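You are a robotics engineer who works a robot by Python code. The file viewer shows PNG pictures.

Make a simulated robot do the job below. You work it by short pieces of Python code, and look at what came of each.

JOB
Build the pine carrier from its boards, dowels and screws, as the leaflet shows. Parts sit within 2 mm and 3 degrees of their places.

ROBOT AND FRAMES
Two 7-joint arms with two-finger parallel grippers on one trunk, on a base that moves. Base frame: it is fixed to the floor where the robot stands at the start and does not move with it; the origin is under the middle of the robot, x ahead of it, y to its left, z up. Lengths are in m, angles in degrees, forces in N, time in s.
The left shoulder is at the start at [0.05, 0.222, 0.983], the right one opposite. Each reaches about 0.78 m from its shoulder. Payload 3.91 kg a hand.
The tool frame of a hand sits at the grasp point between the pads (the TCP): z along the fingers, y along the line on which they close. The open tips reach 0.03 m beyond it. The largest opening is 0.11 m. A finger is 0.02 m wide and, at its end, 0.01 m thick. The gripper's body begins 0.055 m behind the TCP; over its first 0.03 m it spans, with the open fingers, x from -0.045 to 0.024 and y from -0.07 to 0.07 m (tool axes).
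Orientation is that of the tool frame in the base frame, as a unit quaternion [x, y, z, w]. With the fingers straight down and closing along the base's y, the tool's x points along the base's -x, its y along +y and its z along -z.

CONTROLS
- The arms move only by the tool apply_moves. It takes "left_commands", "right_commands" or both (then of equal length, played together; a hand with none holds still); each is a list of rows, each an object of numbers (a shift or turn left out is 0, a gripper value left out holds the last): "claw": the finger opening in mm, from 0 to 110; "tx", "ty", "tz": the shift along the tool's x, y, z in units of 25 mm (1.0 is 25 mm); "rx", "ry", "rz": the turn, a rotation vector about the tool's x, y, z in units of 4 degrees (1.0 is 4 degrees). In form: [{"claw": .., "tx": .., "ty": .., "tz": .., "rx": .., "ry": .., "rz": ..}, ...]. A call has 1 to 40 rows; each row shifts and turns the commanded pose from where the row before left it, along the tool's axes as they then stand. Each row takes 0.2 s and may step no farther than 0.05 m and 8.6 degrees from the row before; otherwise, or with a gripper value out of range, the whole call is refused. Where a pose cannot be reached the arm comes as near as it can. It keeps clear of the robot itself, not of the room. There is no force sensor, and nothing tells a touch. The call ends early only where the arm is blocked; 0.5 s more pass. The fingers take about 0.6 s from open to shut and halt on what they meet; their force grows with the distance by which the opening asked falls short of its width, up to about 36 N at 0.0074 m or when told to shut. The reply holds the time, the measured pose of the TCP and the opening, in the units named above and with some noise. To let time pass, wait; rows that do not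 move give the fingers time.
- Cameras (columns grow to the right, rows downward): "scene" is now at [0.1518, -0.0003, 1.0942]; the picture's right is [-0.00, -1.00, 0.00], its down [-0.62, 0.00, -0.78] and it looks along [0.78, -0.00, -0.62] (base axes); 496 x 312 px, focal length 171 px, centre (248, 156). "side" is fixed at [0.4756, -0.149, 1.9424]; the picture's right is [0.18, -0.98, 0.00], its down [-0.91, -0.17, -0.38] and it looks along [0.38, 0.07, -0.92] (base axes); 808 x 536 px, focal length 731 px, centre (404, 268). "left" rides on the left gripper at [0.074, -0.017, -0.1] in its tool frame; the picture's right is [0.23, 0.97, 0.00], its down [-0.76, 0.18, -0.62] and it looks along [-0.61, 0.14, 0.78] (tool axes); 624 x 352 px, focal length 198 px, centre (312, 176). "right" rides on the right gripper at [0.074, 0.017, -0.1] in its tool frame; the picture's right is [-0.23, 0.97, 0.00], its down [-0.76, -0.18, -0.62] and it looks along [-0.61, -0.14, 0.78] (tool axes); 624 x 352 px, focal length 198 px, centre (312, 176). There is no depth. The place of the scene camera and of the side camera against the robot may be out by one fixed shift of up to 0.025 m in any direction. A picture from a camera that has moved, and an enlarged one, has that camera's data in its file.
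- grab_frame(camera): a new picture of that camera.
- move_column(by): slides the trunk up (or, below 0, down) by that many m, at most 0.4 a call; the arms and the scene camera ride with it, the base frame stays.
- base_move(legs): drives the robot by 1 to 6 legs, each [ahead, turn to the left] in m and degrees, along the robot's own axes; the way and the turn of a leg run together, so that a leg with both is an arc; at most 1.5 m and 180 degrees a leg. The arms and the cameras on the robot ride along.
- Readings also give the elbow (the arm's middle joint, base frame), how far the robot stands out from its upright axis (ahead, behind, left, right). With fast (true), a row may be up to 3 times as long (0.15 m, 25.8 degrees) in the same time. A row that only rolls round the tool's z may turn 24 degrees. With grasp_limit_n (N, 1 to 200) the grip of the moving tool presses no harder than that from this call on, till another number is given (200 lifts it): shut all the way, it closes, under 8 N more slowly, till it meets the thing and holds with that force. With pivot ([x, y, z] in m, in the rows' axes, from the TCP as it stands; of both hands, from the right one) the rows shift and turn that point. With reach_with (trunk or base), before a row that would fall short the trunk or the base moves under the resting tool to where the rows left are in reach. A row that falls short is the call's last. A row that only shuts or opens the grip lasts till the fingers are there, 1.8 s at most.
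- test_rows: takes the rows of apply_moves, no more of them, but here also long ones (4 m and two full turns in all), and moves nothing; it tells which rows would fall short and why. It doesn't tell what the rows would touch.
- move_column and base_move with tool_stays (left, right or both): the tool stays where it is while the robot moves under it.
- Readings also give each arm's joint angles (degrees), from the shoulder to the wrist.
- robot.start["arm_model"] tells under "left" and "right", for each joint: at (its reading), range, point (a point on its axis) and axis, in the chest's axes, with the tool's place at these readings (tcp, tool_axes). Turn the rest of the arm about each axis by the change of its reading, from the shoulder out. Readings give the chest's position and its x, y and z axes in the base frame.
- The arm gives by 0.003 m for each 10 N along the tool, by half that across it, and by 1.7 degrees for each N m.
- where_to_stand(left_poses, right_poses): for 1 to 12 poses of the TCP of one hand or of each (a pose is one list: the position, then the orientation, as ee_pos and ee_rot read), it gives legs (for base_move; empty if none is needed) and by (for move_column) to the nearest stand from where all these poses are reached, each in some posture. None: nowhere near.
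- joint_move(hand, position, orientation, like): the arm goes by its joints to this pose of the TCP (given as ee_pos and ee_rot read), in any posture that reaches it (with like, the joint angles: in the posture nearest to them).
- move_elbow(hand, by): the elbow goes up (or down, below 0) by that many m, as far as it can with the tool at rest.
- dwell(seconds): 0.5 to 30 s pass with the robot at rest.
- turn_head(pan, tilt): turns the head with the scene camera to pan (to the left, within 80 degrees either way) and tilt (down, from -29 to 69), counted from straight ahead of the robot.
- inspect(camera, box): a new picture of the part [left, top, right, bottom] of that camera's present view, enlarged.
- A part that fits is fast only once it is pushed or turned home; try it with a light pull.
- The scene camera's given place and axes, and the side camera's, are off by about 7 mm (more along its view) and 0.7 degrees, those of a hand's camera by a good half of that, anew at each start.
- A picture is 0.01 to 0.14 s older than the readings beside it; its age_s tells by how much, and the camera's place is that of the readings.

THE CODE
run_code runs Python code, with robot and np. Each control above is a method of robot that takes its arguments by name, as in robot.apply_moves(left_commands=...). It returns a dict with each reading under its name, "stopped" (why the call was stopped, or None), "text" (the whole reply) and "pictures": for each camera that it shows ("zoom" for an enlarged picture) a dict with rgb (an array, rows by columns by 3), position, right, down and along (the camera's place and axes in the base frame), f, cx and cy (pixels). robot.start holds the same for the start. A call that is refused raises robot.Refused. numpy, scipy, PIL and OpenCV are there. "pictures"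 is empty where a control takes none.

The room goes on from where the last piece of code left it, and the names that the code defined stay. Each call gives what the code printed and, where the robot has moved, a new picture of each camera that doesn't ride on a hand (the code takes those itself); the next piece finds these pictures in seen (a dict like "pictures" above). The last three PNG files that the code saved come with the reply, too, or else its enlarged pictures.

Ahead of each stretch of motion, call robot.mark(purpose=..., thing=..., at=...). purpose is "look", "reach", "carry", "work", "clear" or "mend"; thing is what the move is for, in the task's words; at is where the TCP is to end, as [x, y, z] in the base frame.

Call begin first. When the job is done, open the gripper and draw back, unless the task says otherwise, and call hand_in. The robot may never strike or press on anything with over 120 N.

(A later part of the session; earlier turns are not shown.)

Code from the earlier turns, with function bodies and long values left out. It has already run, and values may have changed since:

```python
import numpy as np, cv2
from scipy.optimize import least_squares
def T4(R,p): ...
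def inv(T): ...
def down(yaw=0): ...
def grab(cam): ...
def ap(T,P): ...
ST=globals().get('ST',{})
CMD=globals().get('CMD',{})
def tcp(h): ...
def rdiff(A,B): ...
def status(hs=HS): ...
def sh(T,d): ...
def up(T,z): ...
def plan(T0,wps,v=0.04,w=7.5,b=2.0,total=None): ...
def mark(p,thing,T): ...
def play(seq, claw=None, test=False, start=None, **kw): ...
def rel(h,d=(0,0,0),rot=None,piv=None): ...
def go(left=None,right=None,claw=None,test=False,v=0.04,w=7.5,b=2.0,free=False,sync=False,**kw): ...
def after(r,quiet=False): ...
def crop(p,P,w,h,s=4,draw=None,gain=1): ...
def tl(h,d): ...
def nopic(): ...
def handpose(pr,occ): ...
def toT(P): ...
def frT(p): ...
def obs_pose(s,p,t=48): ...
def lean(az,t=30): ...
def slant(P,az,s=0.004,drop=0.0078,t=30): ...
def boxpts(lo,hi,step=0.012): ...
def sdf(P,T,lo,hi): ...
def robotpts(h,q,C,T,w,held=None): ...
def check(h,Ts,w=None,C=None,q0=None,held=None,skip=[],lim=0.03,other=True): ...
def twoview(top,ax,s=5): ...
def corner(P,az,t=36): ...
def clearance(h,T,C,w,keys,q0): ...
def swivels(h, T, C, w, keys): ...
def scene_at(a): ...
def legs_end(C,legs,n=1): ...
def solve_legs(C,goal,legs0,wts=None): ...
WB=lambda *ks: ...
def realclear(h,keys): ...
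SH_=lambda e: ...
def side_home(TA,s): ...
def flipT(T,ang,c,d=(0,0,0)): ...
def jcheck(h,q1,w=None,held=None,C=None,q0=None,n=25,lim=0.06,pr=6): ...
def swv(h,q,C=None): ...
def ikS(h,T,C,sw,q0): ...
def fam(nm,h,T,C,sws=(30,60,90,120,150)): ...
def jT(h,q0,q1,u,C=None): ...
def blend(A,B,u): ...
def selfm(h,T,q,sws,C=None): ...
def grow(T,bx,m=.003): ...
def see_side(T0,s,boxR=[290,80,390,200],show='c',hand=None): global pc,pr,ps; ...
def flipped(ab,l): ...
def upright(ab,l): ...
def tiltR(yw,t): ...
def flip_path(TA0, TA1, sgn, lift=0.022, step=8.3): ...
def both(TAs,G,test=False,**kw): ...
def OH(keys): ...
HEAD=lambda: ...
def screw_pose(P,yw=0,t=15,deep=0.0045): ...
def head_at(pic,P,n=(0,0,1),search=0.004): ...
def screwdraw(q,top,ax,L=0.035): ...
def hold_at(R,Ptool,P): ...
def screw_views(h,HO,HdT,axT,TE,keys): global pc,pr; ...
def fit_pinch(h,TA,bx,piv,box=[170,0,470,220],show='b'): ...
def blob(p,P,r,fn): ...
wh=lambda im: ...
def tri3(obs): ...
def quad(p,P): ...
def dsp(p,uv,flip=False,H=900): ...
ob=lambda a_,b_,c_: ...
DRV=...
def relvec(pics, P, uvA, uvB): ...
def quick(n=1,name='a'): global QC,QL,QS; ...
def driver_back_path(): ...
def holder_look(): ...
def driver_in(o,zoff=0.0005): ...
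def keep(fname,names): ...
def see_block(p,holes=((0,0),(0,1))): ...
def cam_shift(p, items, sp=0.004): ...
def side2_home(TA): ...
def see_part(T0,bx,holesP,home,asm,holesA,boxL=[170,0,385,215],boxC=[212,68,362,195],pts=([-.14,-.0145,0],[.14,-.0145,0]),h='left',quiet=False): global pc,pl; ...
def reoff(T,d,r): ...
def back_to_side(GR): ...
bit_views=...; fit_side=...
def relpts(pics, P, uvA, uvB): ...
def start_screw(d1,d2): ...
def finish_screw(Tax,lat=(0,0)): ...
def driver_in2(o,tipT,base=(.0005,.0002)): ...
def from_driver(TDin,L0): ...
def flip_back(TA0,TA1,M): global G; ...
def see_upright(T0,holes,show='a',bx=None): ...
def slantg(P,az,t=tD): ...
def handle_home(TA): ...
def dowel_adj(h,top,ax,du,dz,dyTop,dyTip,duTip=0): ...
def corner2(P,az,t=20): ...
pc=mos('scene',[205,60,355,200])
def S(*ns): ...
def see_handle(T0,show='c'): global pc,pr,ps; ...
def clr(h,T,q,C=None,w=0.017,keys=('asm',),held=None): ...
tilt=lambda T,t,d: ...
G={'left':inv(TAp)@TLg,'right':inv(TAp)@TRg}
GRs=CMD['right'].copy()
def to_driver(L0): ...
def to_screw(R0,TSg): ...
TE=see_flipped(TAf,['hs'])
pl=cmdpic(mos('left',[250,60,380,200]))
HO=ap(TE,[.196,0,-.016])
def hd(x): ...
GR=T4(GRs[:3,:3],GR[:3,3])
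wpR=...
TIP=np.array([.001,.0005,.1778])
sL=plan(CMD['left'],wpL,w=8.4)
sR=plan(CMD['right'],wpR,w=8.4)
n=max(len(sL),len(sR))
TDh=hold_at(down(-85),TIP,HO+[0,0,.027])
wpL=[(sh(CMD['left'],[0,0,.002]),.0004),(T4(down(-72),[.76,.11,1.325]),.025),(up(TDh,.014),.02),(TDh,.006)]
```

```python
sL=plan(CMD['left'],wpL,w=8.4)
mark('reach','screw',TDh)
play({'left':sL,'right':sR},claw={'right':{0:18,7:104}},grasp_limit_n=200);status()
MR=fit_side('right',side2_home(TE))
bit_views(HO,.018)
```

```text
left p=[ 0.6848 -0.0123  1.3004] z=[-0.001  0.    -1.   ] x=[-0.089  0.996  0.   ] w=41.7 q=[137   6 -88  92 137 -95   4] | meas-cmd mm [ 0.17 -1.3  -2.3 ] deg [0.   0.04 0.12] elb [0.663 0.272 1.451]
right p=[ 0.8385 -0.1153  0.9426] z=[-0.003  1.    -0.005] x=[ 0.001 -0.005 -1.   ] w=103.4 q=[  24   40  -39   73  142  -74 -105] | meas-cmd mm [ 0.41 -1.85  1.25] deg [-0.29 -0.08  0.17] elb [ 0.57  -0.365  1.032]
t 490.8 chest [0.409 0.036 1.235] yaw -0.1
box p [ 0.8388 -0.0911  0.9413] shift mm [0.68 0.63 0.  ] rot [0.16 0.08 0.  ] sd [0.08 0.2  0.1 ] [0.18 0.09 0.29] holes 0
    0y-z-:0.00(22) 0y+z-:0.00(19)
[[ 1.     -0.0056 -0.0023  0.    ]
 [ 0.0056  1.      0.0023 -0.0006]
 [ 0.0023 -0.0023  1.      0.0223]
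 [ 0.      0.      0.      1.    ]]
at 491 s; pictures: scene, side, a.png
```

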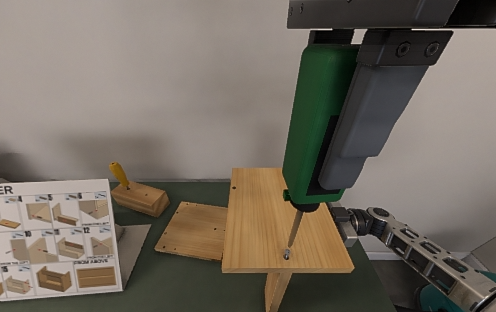

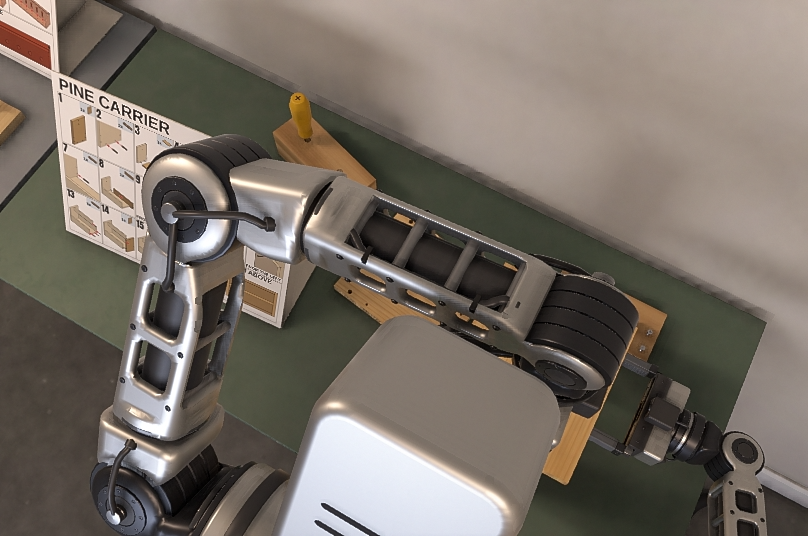

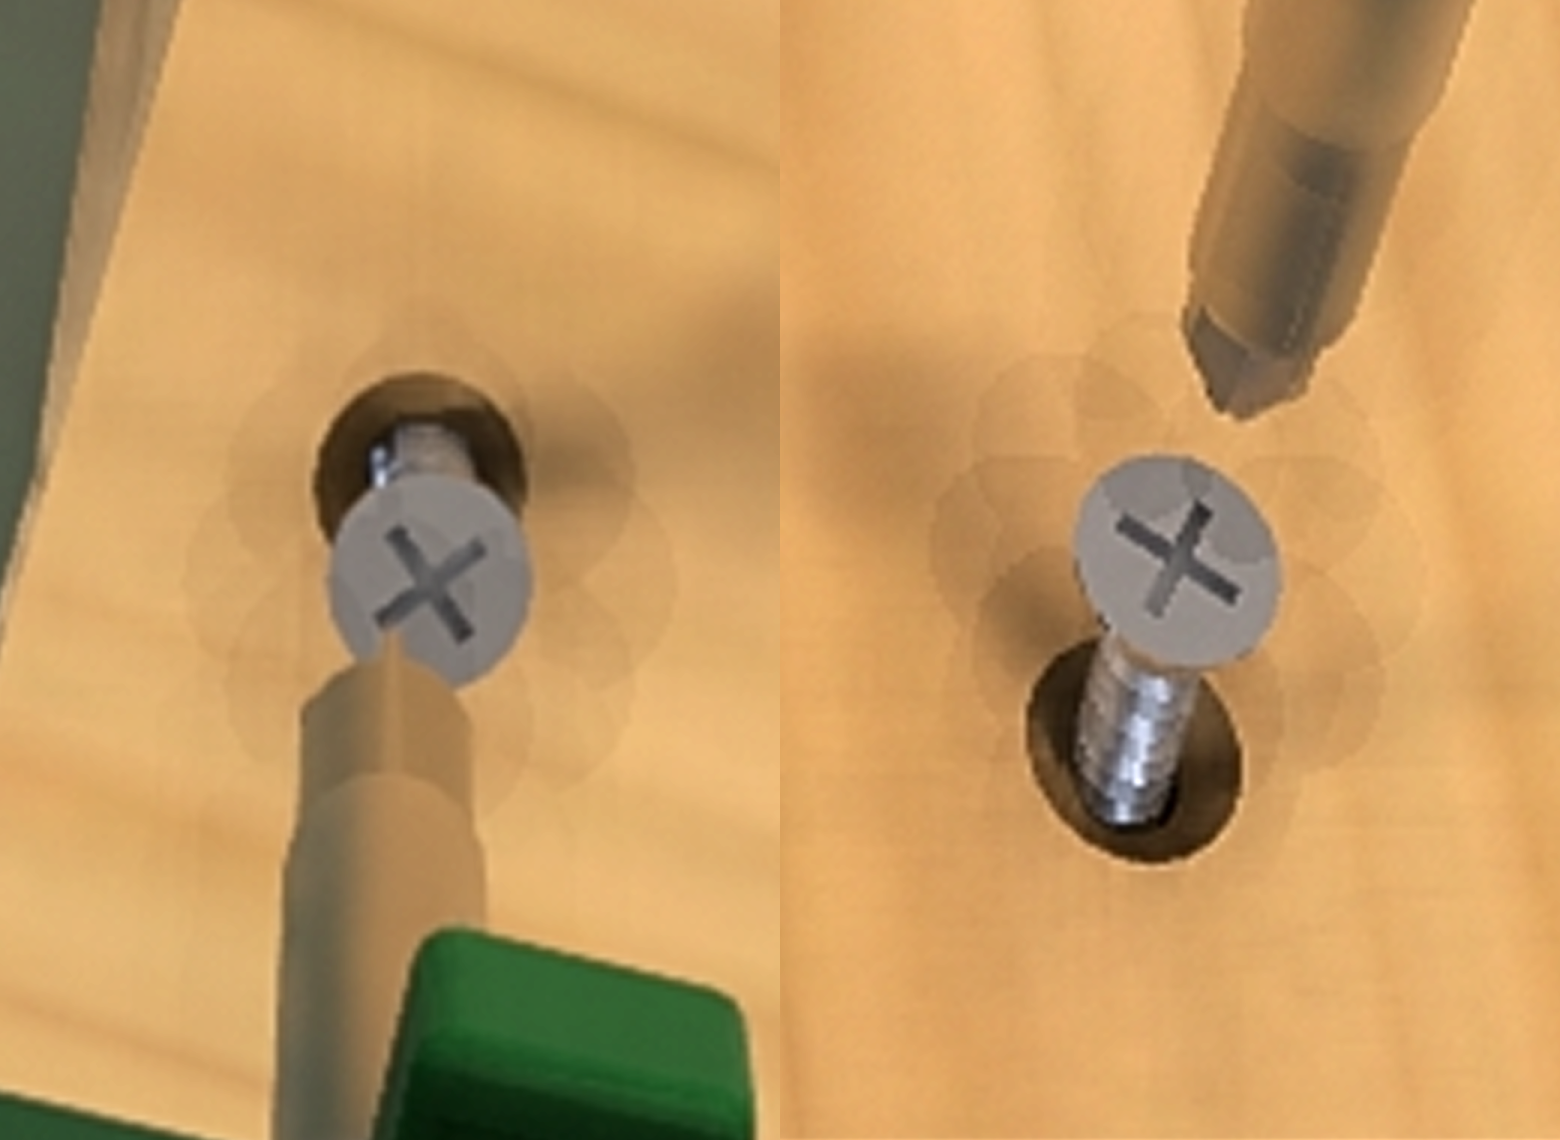

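```python
TRg=tl('right',[0,MR[1,3],0]);mark('reach','side',TRg);play({'right':[TRg]},claw={'right':0});status()
bit_views(HO,.018);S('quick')
```

```text
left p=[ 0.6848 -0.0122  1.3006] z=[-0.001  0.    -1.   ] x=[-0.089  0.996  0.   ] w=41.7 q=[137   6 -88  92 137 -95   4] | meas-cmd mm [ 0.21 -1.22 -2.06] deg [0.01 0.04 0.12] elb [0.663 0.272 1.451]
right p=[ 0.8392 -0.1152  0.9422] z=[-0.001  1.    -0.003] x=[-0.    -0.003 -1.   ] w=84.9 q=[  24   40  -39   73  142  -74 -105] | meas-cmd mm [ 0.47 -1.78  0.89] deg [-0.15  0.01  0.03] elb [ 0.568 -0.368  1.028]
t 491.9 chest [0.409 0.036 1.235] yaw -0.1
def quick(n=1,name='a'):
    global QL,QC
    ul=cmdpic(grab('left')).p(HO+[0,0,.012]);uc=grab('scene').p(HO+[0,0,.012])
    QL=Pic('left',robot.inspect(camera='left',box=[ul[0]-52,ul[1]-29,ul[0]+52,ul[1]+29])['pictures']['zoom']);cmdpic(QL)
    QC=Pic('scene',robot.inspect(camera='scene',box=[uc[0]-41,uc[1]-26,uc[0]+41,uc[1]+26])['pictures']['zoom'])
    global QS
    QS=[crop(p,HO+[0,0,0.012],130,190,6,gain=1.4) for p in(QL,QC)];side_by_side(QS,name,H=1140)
at 492 s; pictures: scene, side, a.png
```

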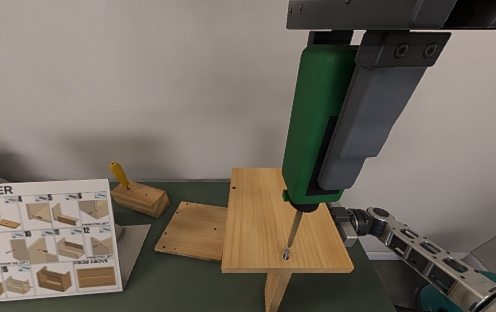

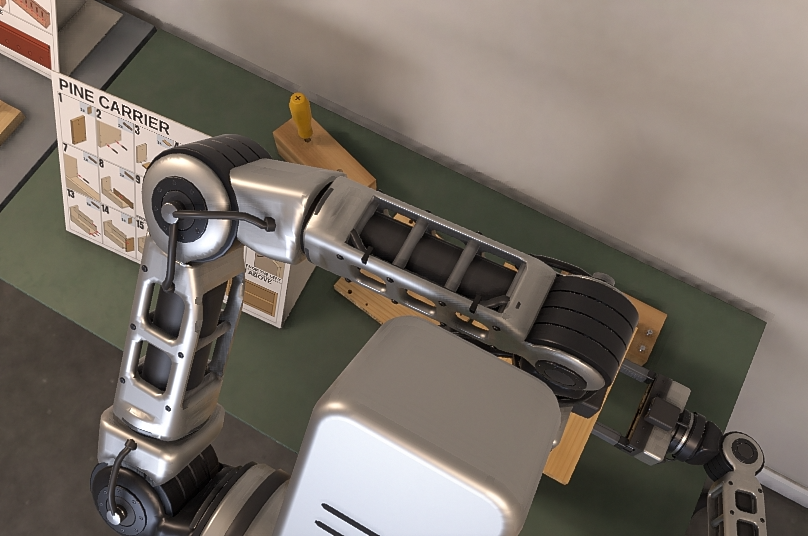

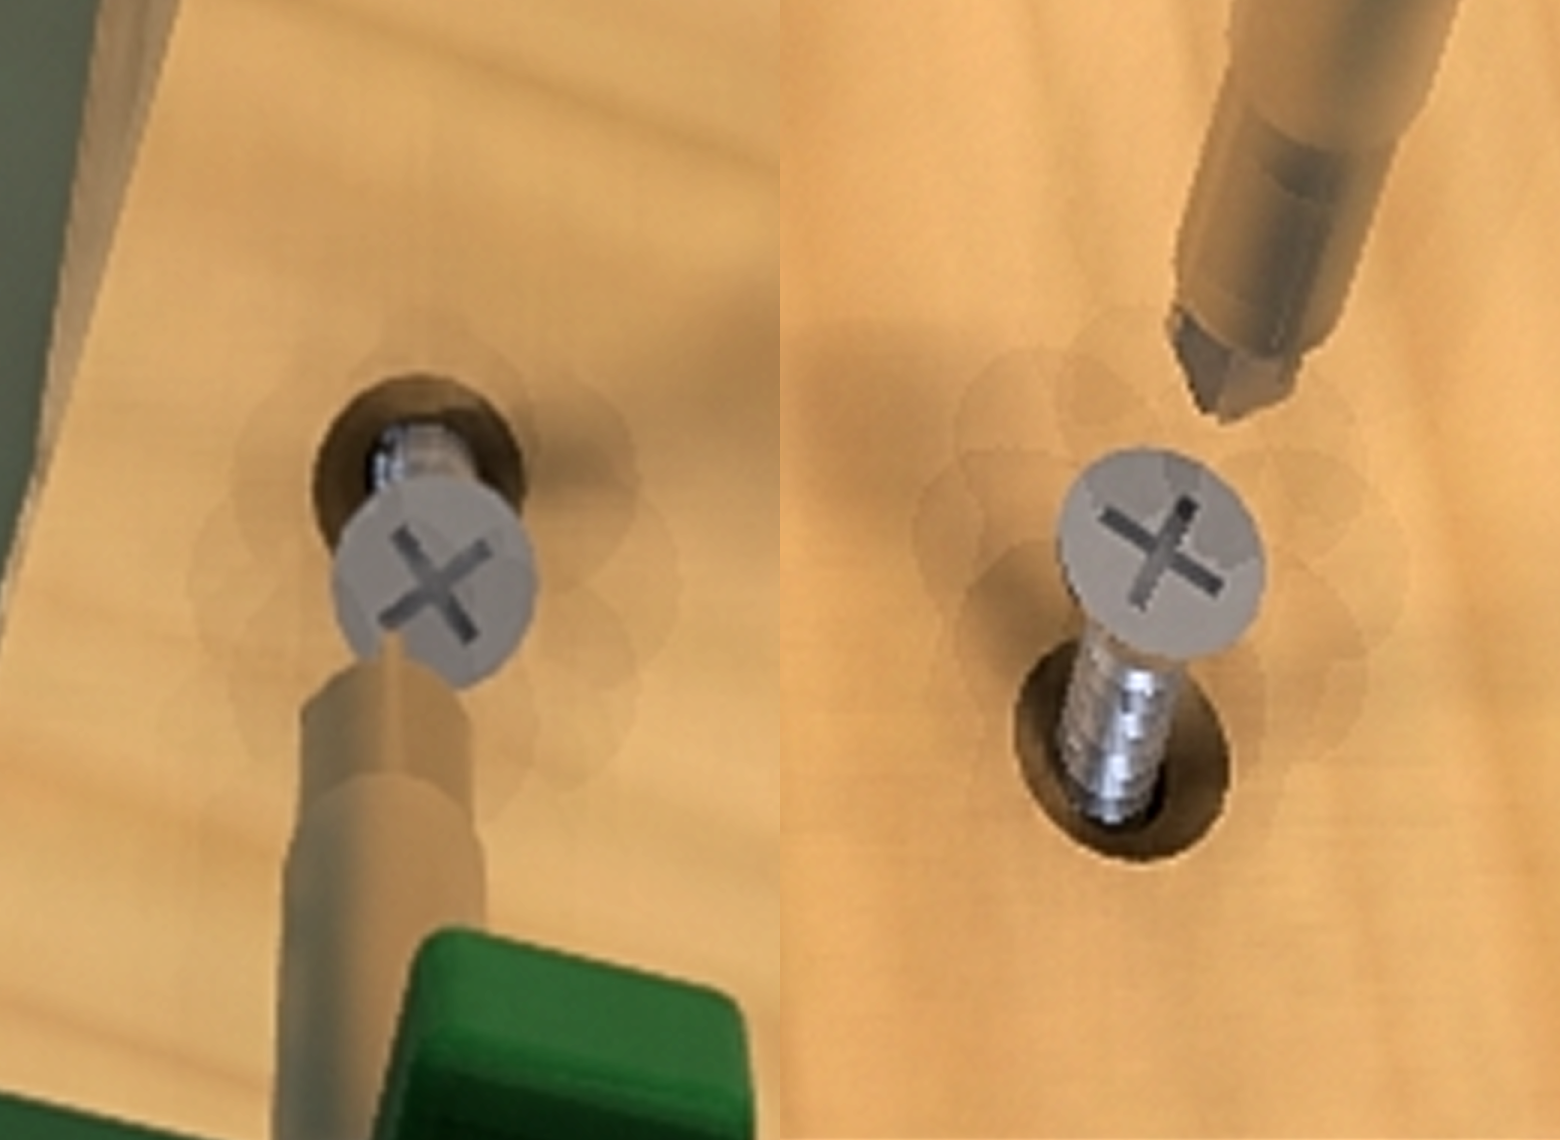

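```python
qs=[crop(p,HO+[0,0,.018*.7],130,190,6) for p in(pl,pc)]
tipuv=[(390,629),(445,421)];hduv=[(435,585),(382,552)];houv=[(420,480),(342,747)]
dh,r1=relvec(qs,HO,houv,hduv);dt,r2=relvec(qs,HO,houv,tipuv);print('head',dh*1e3,r1,'tip',dt*1e3,r2)
d1=dh-dt;d2=-dt;print(d1*1e3,d2*1e3)
ql=qs[0];tT=inv(CMD['left']);print('tip in tool',ap(tT,ql.onz(np.array(tipuv[0],float),ap(CMD['left'],TIP)[2])))
```

```text
head [ 0.5518  0.2693 15.0519] [ 1.2 -4.   4.4 -1. ] tip [-1.7231  1.2199 29.707 ] [ -4.5  14.6 -16.2   3.6]
[  2.2749  -0.9506 -14.6551] [  1.7231  -1.2199 -29.707 ]
tip in tool [0.0027 0.0001 0.1778]
at 492 s; pictures: none, as the robot has not moved
```

```python
def single(q,uvA,uvB,dz):
    s=least_squares(lambda d:(q.p(HO+[d[0],d[1],dz])-q.p(HO))-(np.array(uvB,float)-uvA),np.zeros(2),x_scale=1e-3);return (s.x*1e3).round(2)
for nm,uv,zs in(('head',hduv,(.015,.016,.017,.019)),('tip',tipuv,(.024,.026,.028,.030))):
    for z in zs: print(nm,z,[single(q,np.array(a,float),b,z) for q,a,b in zip(qs,houv,uv)])
print([(q.T[:3,3]-HO).round(3) for q in qs])
for q,a in zip(qs,houv): print(q.p(HO),a,q.p(HO+[0,0,.01])-q.p(HO),q.p(HO+[.001,0,0])-q.p(HO),q.p(HO+[0,.001,0])-q.p(HO))
```

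```text
head 0.015 [array([0.56, 0.11]), array([0.54, 0.43])]
head 0.016 [array([0.48, 0.35]), array([0.08, 0.66])]
head 0.017 [array([0.39, 0.59]), array([-0.37,  0.88])]
head 0.019 [array([0.23, 1.08]), array([-1.28,  1.33])]
tip 0.024 [array([-1.28,  0.32]), array([ 1.12, -0.76])]
tip 0.026 [array([-1.43,  0.82]), array([ 0.17, -0.28])]
tip 0.028 [array([-1.59,  1.32]), array([-0.78,  0.2 ])]
tip 0.03 [array([-1.75,  1.82]), array([-1.73,  0.68])]
[array([-0.023,  0.07 ,  0.302]), array([-0.11 ,  0.055,  0.258])]
[390.6158 488.4243] (420, 480) [ 0.0701 67.713 ] [24.0213  8.4456] [  7.9838 -25.8448]
[347.5169 723.6871] (342, 747) [  35.5509 -118.5995] [ -4.5741 -26.9864] [-25.3743  -0.0162]
at 492 s; pictures: none, as the robot has not moved
```

```python
Tn=rel('left',[.0019,0,-.0095]);mark('work','screw',Tn)
go(left=[(Tn,.003)],b=1.3);status(['left']);quick()
```

```text
left p=[ 0.687  -0.0119  1.2907] z=[ 0.001  0.001 -1.   ] x=[-0.089  0.996  0.   ] w=41.7 q=[136   7 -88  93 136 -94   4] | meas-cmd mm [ 0.49 -0.92 -2.49] deg [ 0.03 -0.05  0.13] elb [0.666 0.274 1.449]
t 493.3 chest [0.409 0.036 1.235] yaw -0.1
at 493 s; pictures: scene, side, a.png
```

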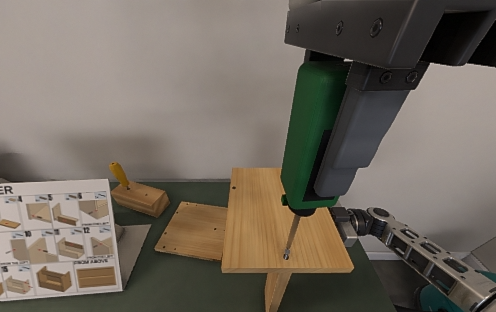

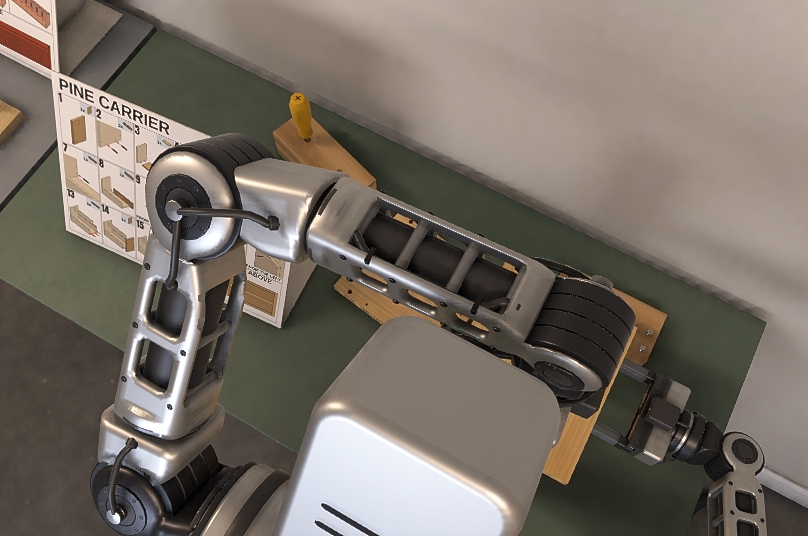

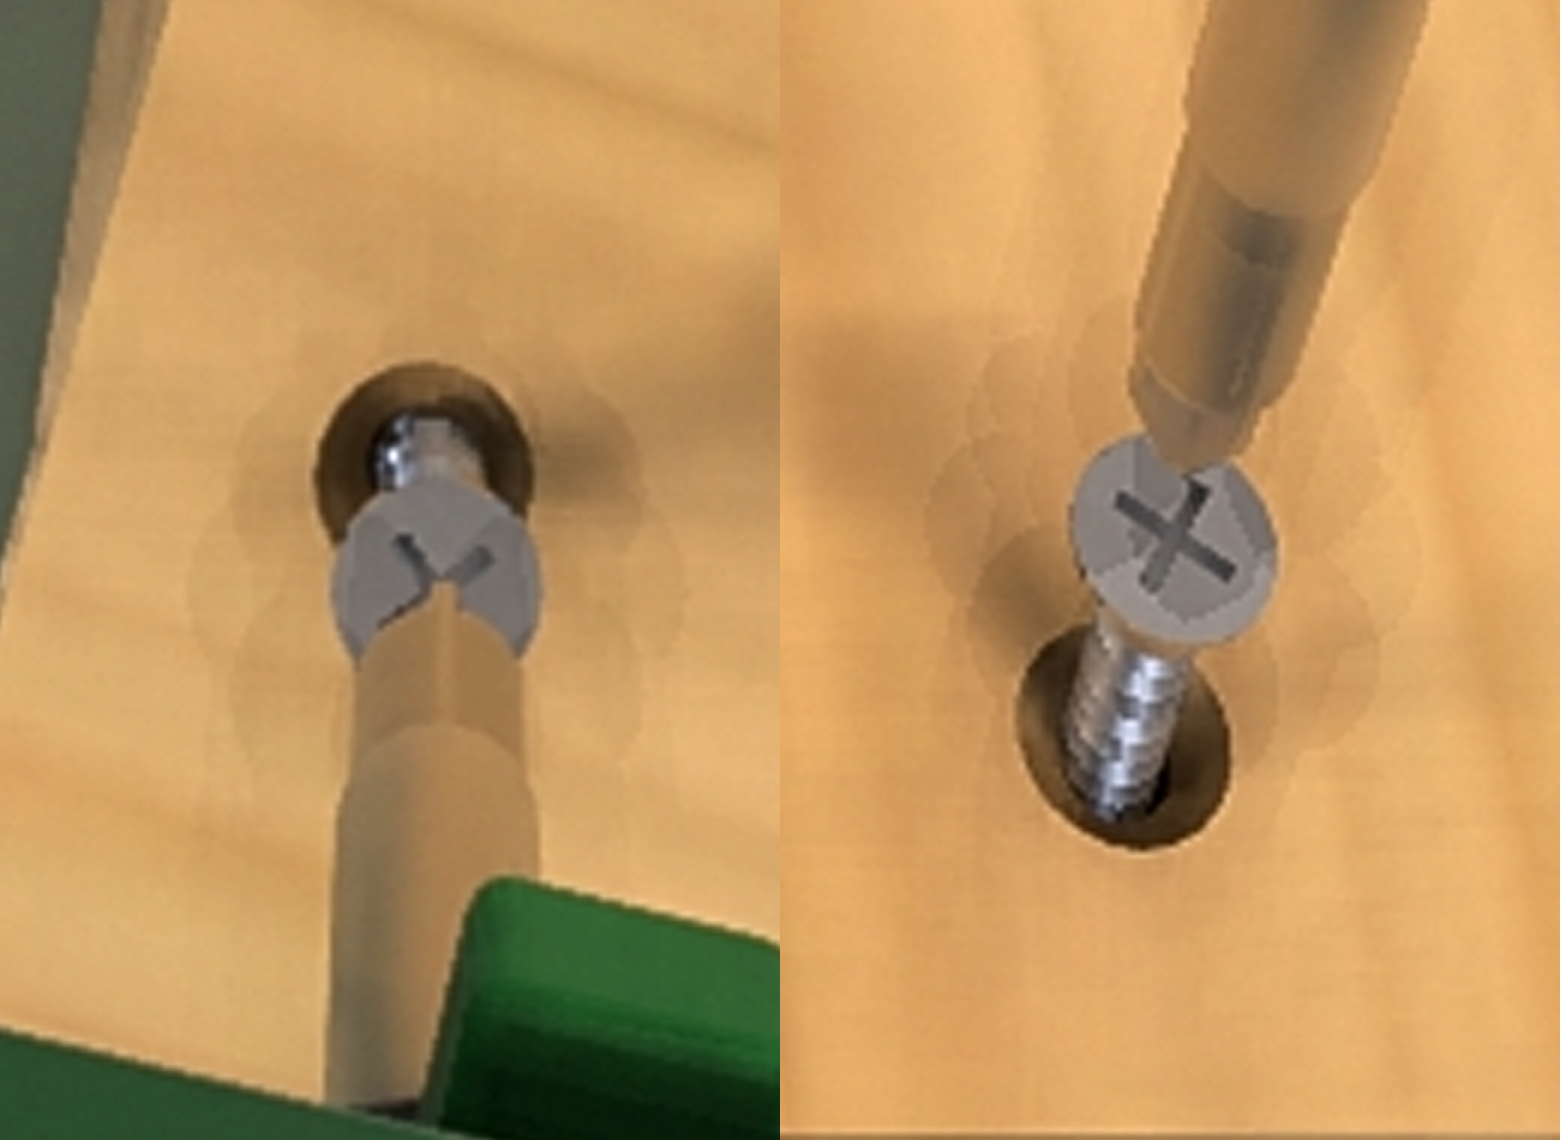

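```python
d1=np.array([-.0001,-.0002,-.0045]);d2=d1-np.array([.0005,.0001,.01505])
Tax=start_screw(d1,d2)
```

```text
left p=[ 0.685  -0.0127  1.2812] z=[ 0.002 -0.001 -1.   ] x=[-0.091  0.996 -0.001] w=41.7 q=[135   7 -89  95 135 -92   5] | meas-cmd mm [-0.85 -1.33  2.51] deg [-0.07 -0.11  0.24] elb [0.668 0.272 1.445]
t 496.0 chest [0.409 0.036 1.235] yaw -0.1
at 498 s; pictures: scene, side, a.png
```

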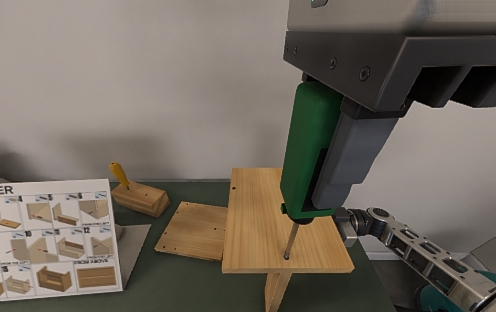

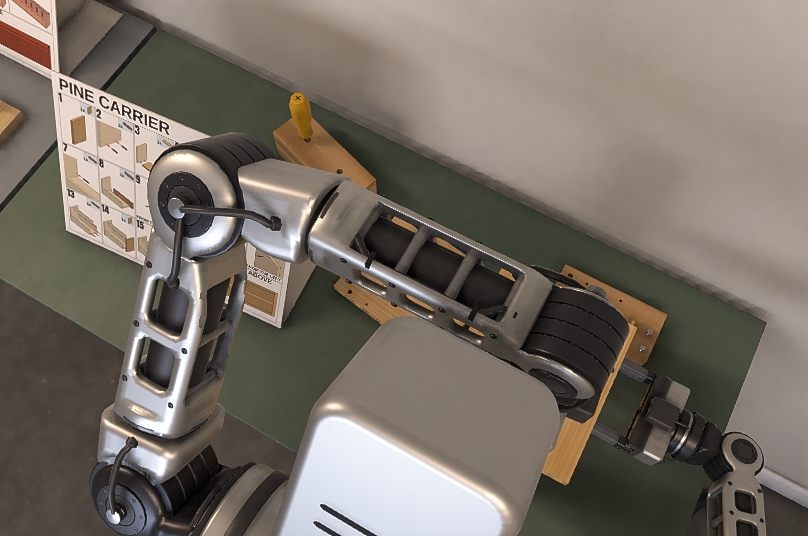

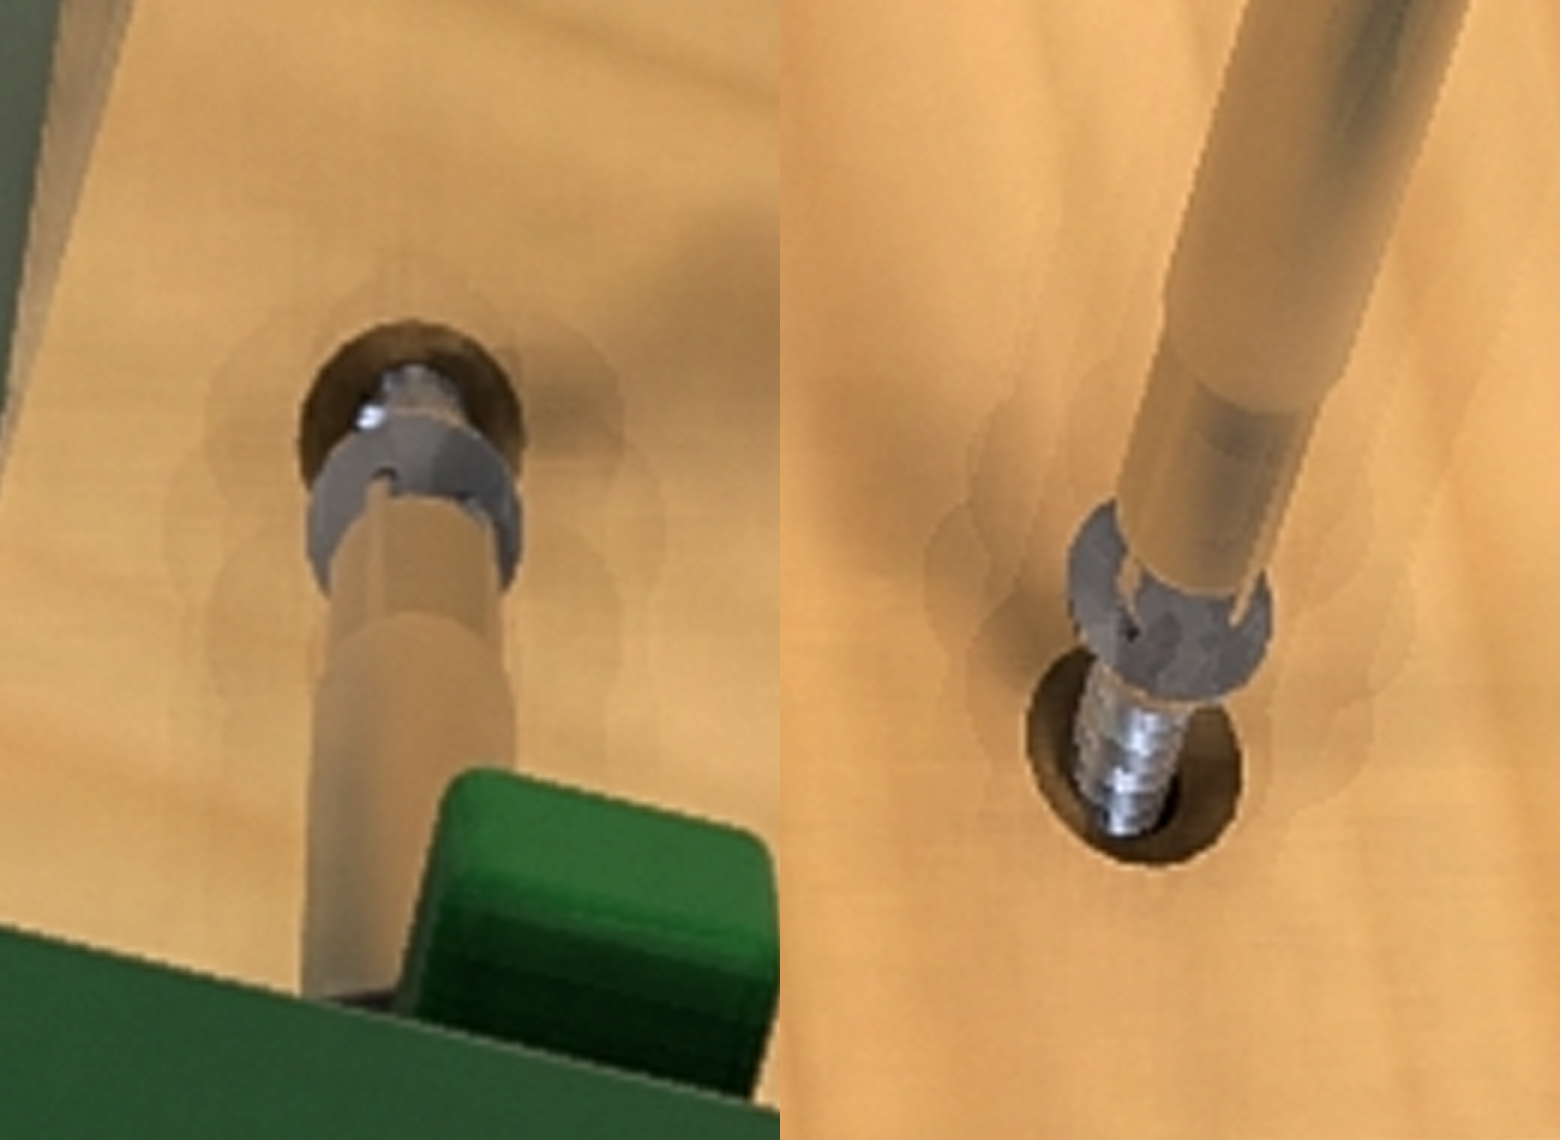

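```python
mark('work','screw',up(Tax,-.003));finish_screw(Tax);print(Tax[:3,3])
```

```text
left p=[ 0.6854 -0.0127  1.2682] z=[ 0.    -0.003 -1.   ] x=[-0.106  0.994 -0.003] w=41.7 q=[134   7 -90  97 134 -90   6] | meas-cmd mm [-0.57 -1.42 10.37] deg [-0.15 -0.02  1.07] elb [0.675 0.275 1.447]
t 502.6 chest [0.407 0.038 1.235] yaw -0.1
[ 0.6859 -0.0113  1.2736]
at 505 s; pictures: scene, side, a.png
```

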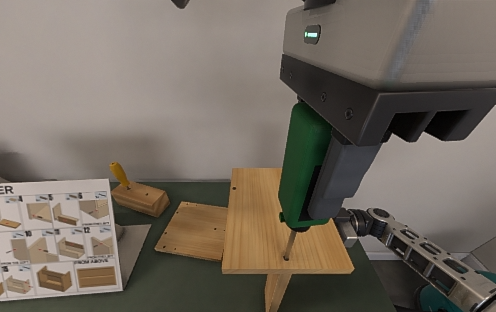

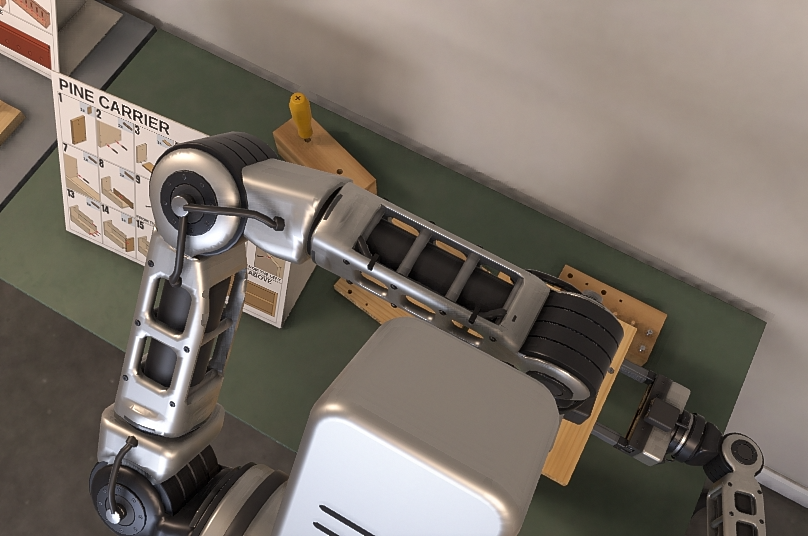

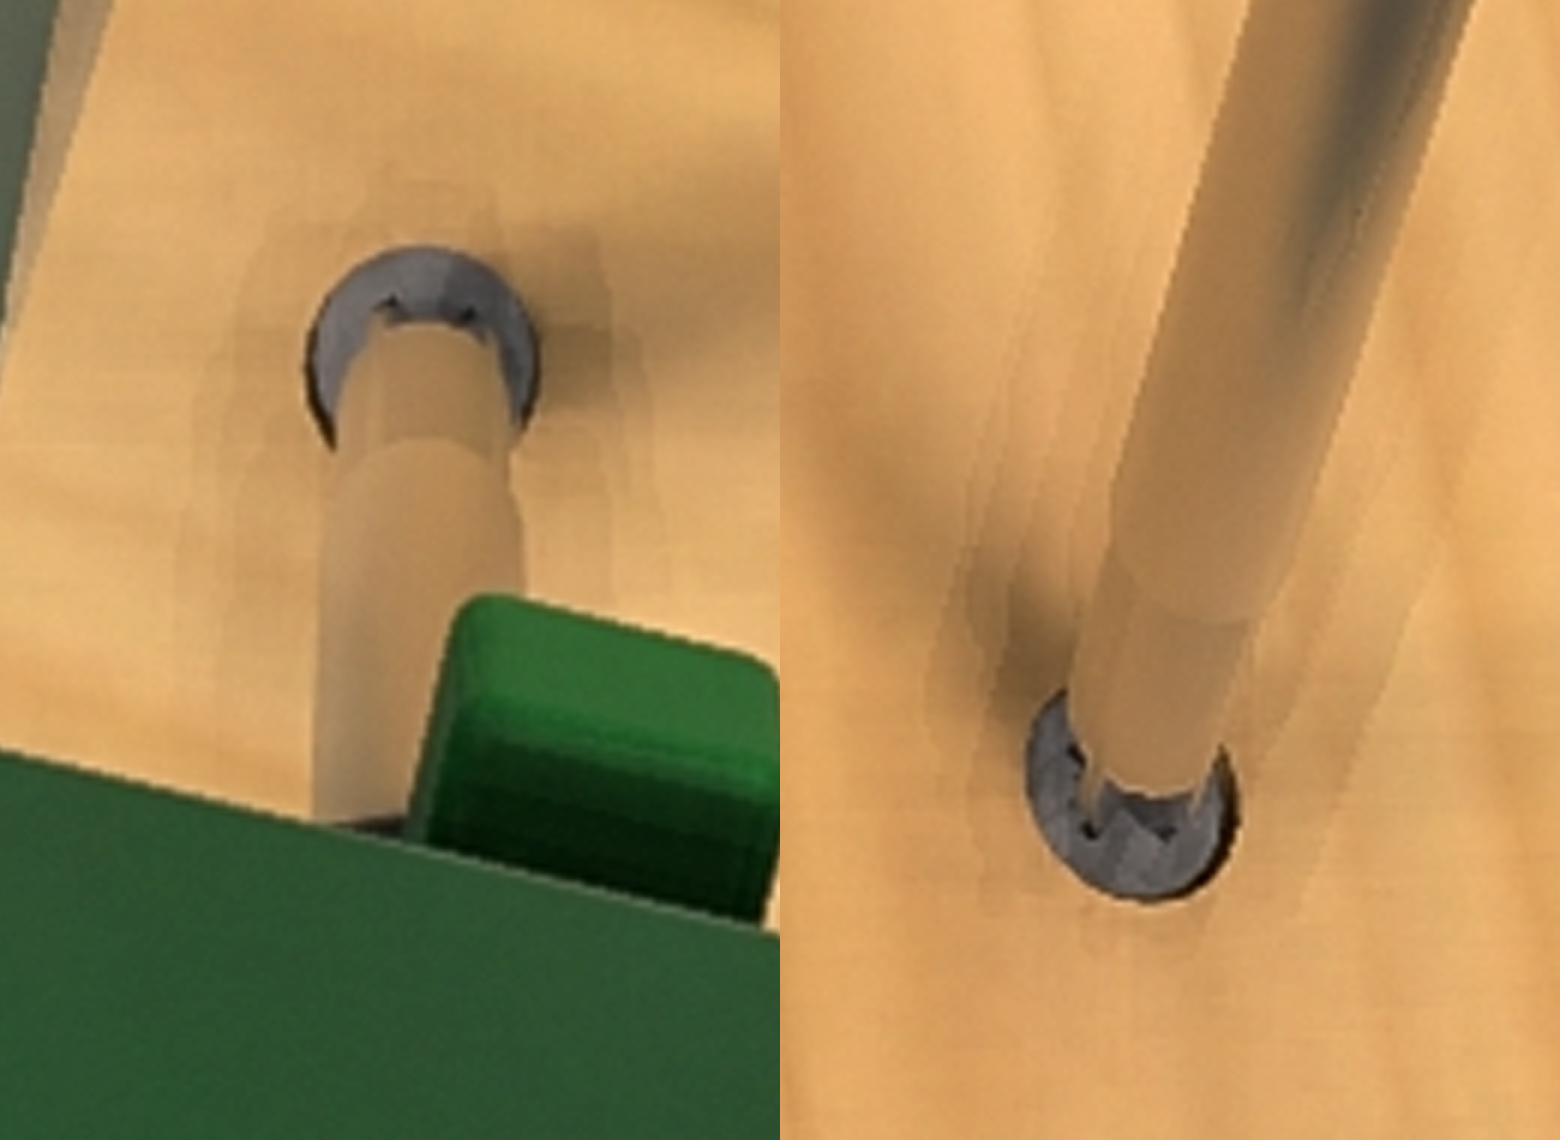

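```python
T1=tcp('left');print(((T1[:3,3]-CMD['left'][:3,3])*1e3).round(2),rdiff(T1,CMD['left']).round(2));quick()
T1=tcp('left');print(((T1[:3,3]-CMD['left'][:3,3])*1e3).round(2),rdiff(T1,CMD['left']).round(2))
```

```text
[-1.21 -0.42  7.06] [-0.14  0.21  1.27]
[-1.21 -0.42  7.06] [-0.14  0.21  1.27]
at 505 s; pictures: a.png
```

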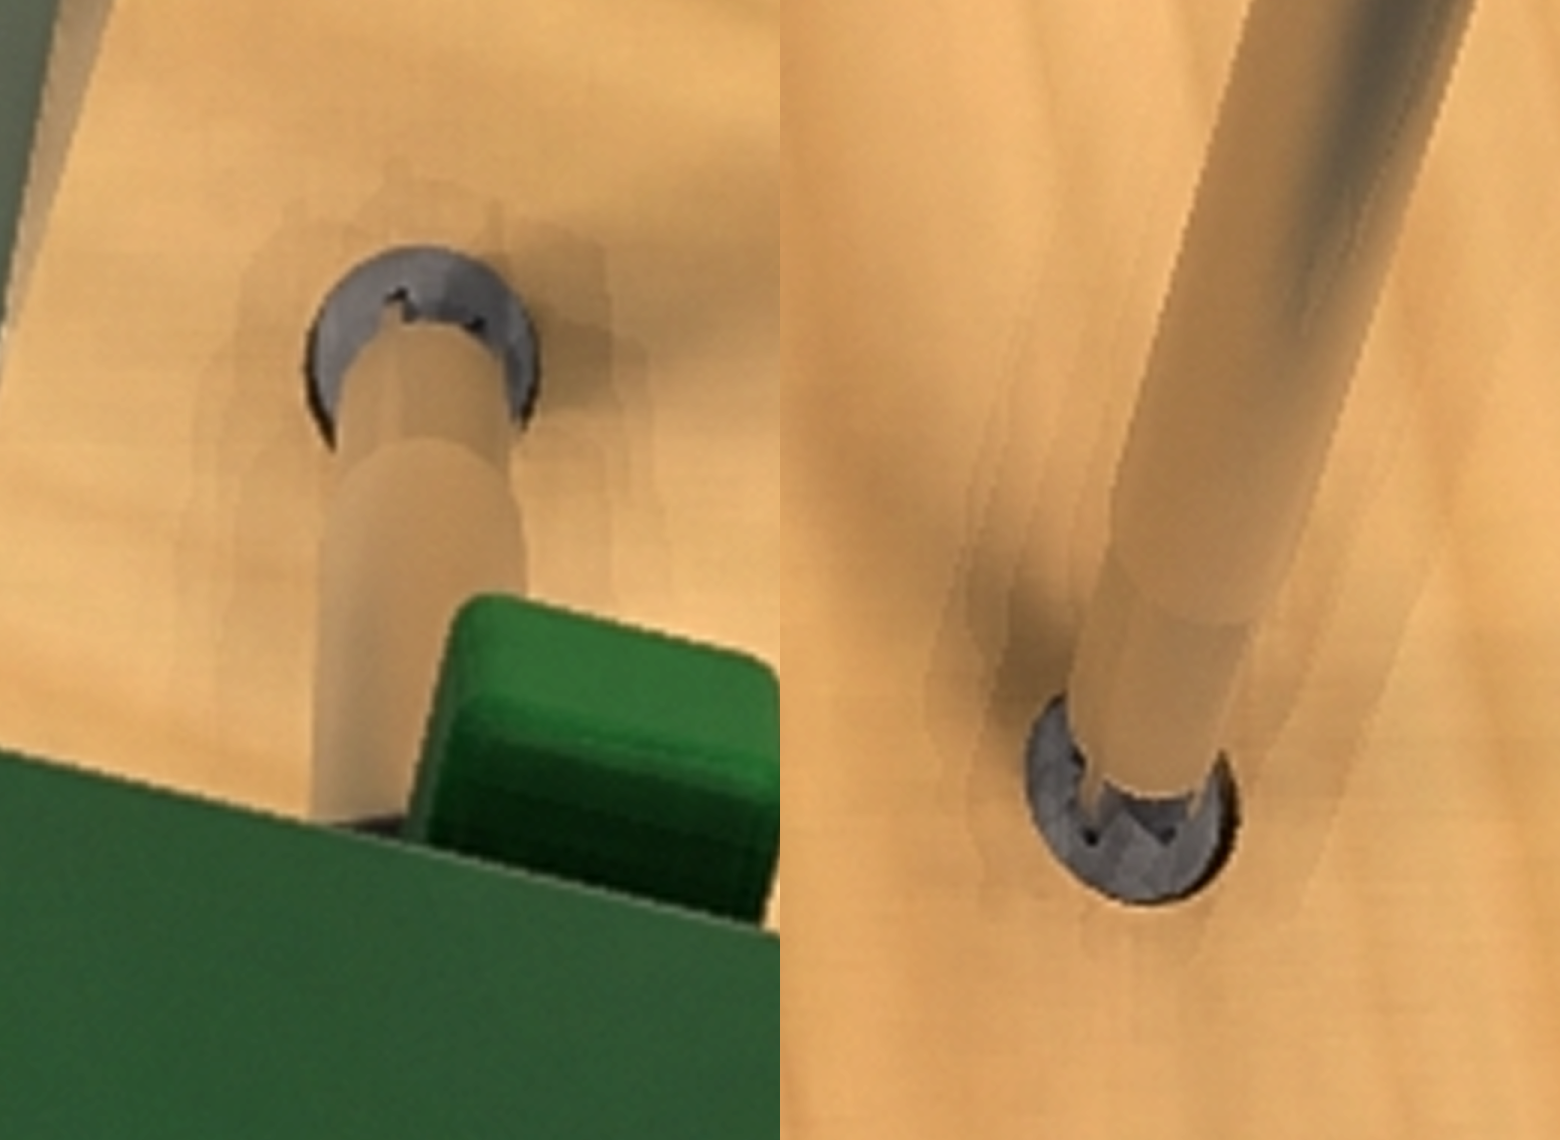

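```python
mark('work','screw',up(Tax,-.003));go(left=[(rel('left',[0,0,-.0035]),.002)],b=1.0);status(['left']);quick()
T1=tcp('left');print(((T1[:3,3]-CMD['left'][:3,3])*1e3).round(2),rdiff(T1,CMD['left']).round(2))
```

```text
left p=[ 0.6859 -0.0121  1.2651] z=[-0.002 -0.003 -1.   ] x=[-0.117  0.993 -0.002] w=41.7 q=[134   7 -90  97 134 -90   7] | meas-cmd mm [-0.02 -0.8  10.81] deg [-0.14  0.12  1.7 ] elb [0.673 0.276 1.442]
t 505.4 chest [0.408 0.038 1.235] yaw -0.1
[-0.26 -0.06  9.94] [-0.09  0.12  1.75]
at 506 s; pictures: scene, side, a.png
```

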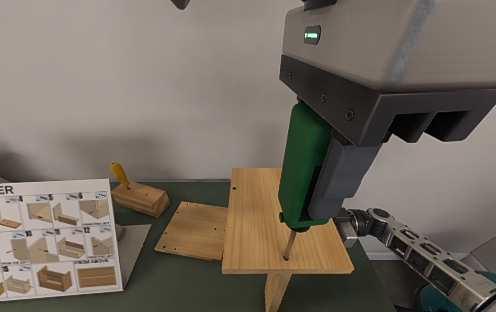

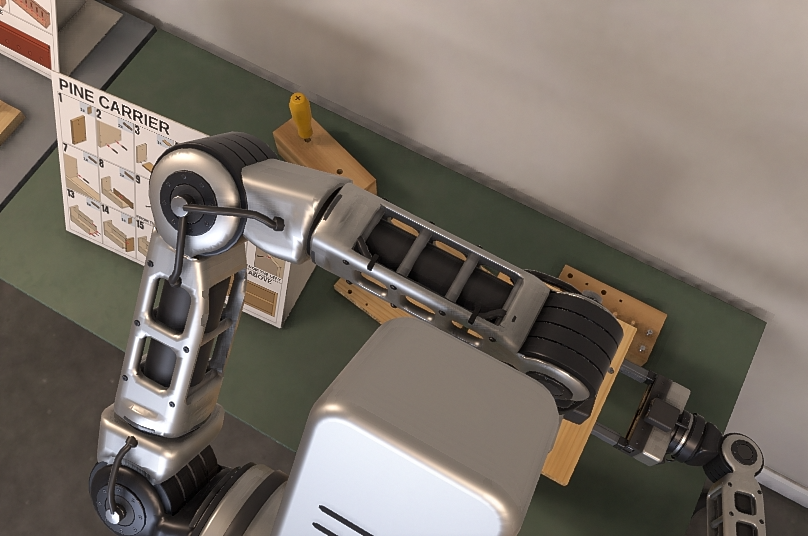

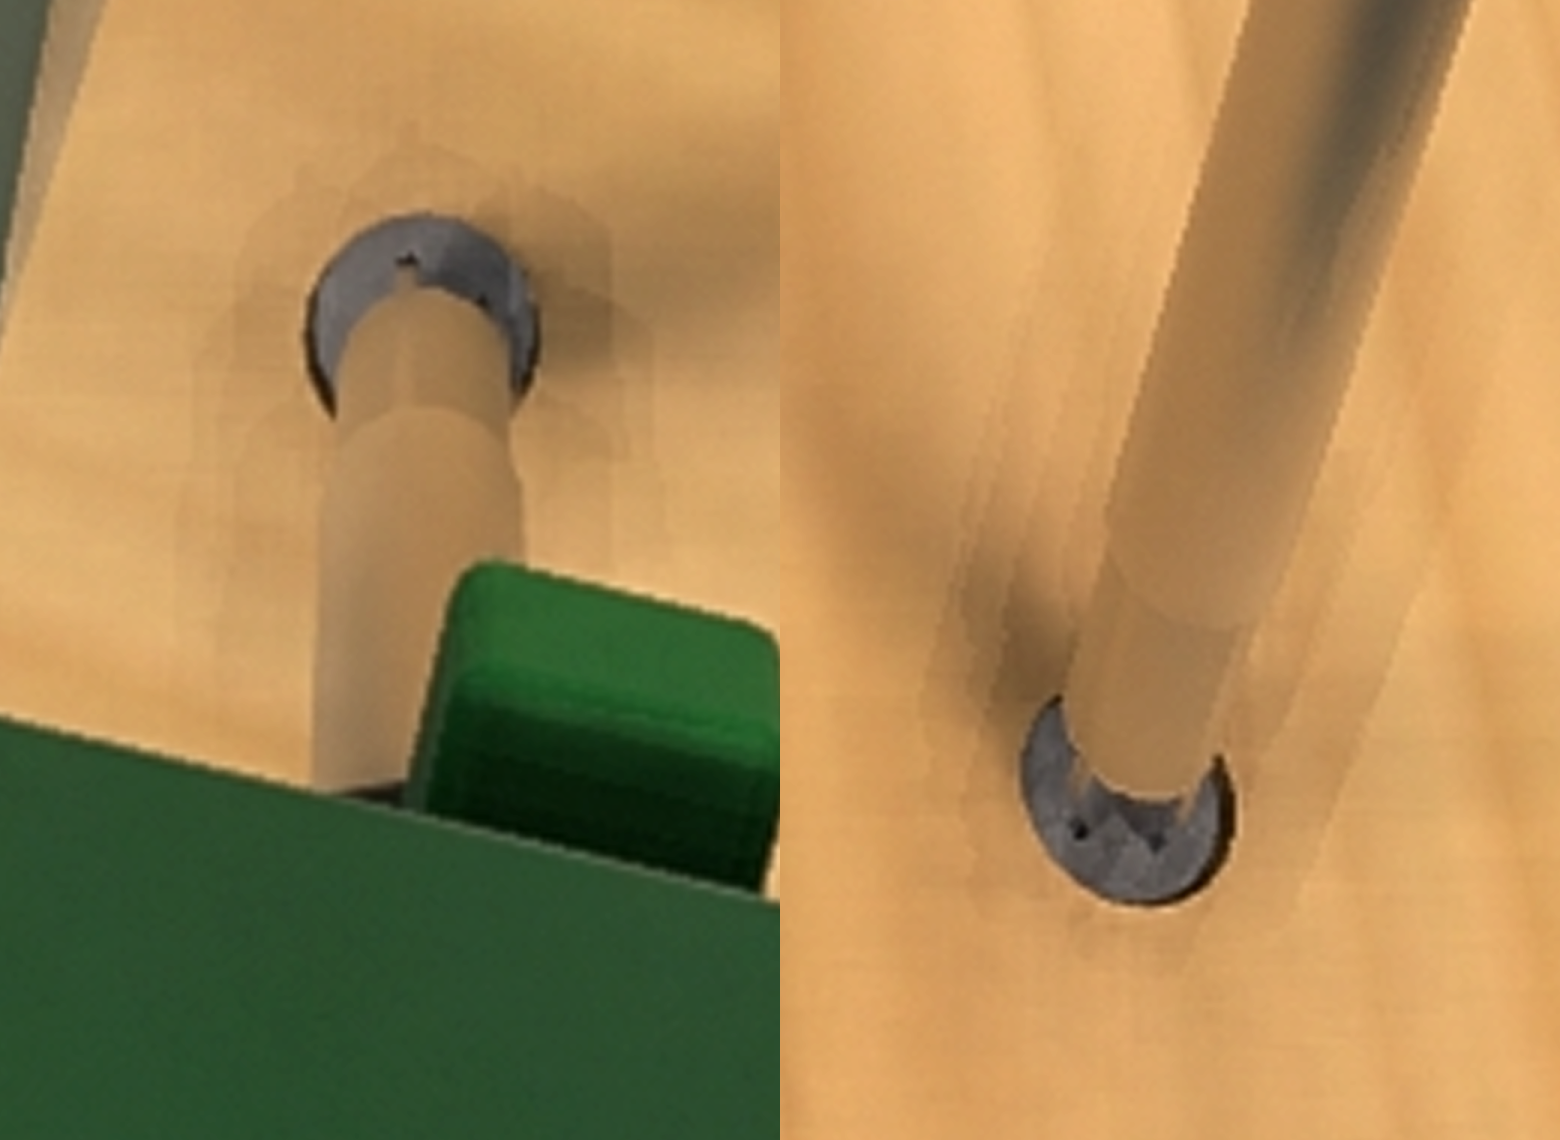

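```python
C0=ST['C'].copy()
for ab in(0.65,0.67,0.69):
    for hw in((.196,0),(.064,-.082),(.064,.082)):
        P=np.array([ab+hw[0],hw[1],1.113+.03]);T=hold_at(down(-85),TIP,P);o=[]
        for sw in(20,50):
            q,e=ikS('left',T,C0,sw,[130,10,-90,90,130,-90,0]);o.append((q.round().astype(int).tolist(),round(float(e),2)))
        print(ab,hw,o)
print(robot.start['text'][:1500])
```

```text
0.65 (0.196, 0) [([146, -11, -134, 53, 163, -95, -42], 0.0), ([134, -4, -109, 53, 138, -102, -30], 0.0)]
0.65 (0.064, -0.082) [([155, -13, -115, 68, 163, -90, -21], 0.0), ([139, -9, -93, 68, 139, -98, -6], 0.0)]
0.65 (0.064, 0.082) [([169, 11, -130, 98, 164, -84, -34], 0.13), ([149, 21, -105, 97, 145, -93, -14], 0.0)]
0.67 (0.196, 0) [([142, -13, -136, 45, 163, -98, -45], 0.0), ([132, -7, -110, 45, 137, -104, -35], 0.0)]
0.67 (0.064, -0.082) [([153, -15, -118, 63, 163, -91, -23], 0.0), ([138, -10, -95, 63, 139, -99, -9], 0.0)]
0.67 (0.064, 0.082) [([167, 9, -132, 94, 164, -84, -37], 0.09), ([148, 20, -107, 94, 144, -94, -17], 0.0)]
0.69 (0.196, 0) [([137, -17, -138, 34, 162, -102, -48], 0.0), ([129, -12, -111, 34, 135, -107, -40], 0.0)]
0.69 (0.064, -0.082) [([151, -16, -120, 59, 163, -93, -26], 0.0), ([137, -12, -97, 59, 138, -100, -13], 0.0)]
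0.69 (0.064, 0.082) [([165, 7, -134, 90, 164, -85, -39], 0.05), ([147, 18, -109, 90, 143, -94, -20], 0.0)]
clock: 0.0
left_ee_pos: [0.4595, 0.079, 1.0625]
left_ee_rot: [0.0, 1.0, -0.001, 0.0]
left_gripper_width: 0.1099
left_joint angles: [118.3, 16.1, -81.0, 66.9, 110.3, -115.2, 57.6]
left_elbow: [0.3024, 0.2853, 1.1234]
right_ee_pos: [0.3772, -0.2428, 1.1393]
right_ee_rot: [-0.001, 1.0, 0.0, 0.0]
right_gripper_width: 0.1102
right_joint angles: [-18.5, 146.7, 47.8, 78.9, -38.2, 108.8, -148.1]
right_elbow: [0.1426, -0.3745, 1.225]
trunk travel left (down, up): [-0.225, 0.257]
robot x, y, heading: [0.0025, -0.0002, -0.0]
stands out: [0.506, 0.293, 0.353, 0.448]
chest position: [-0.0015, 0.0002, 0.9826]
chest axes: [[1.0, 0.0, 0.0], [0.0, 1.0, 0.0], [0.0, 0.0, 1.0]]
head pan, tilt: [-0.1, 38.6]
at 506 s; pictures: none, as the robot has not moved
```

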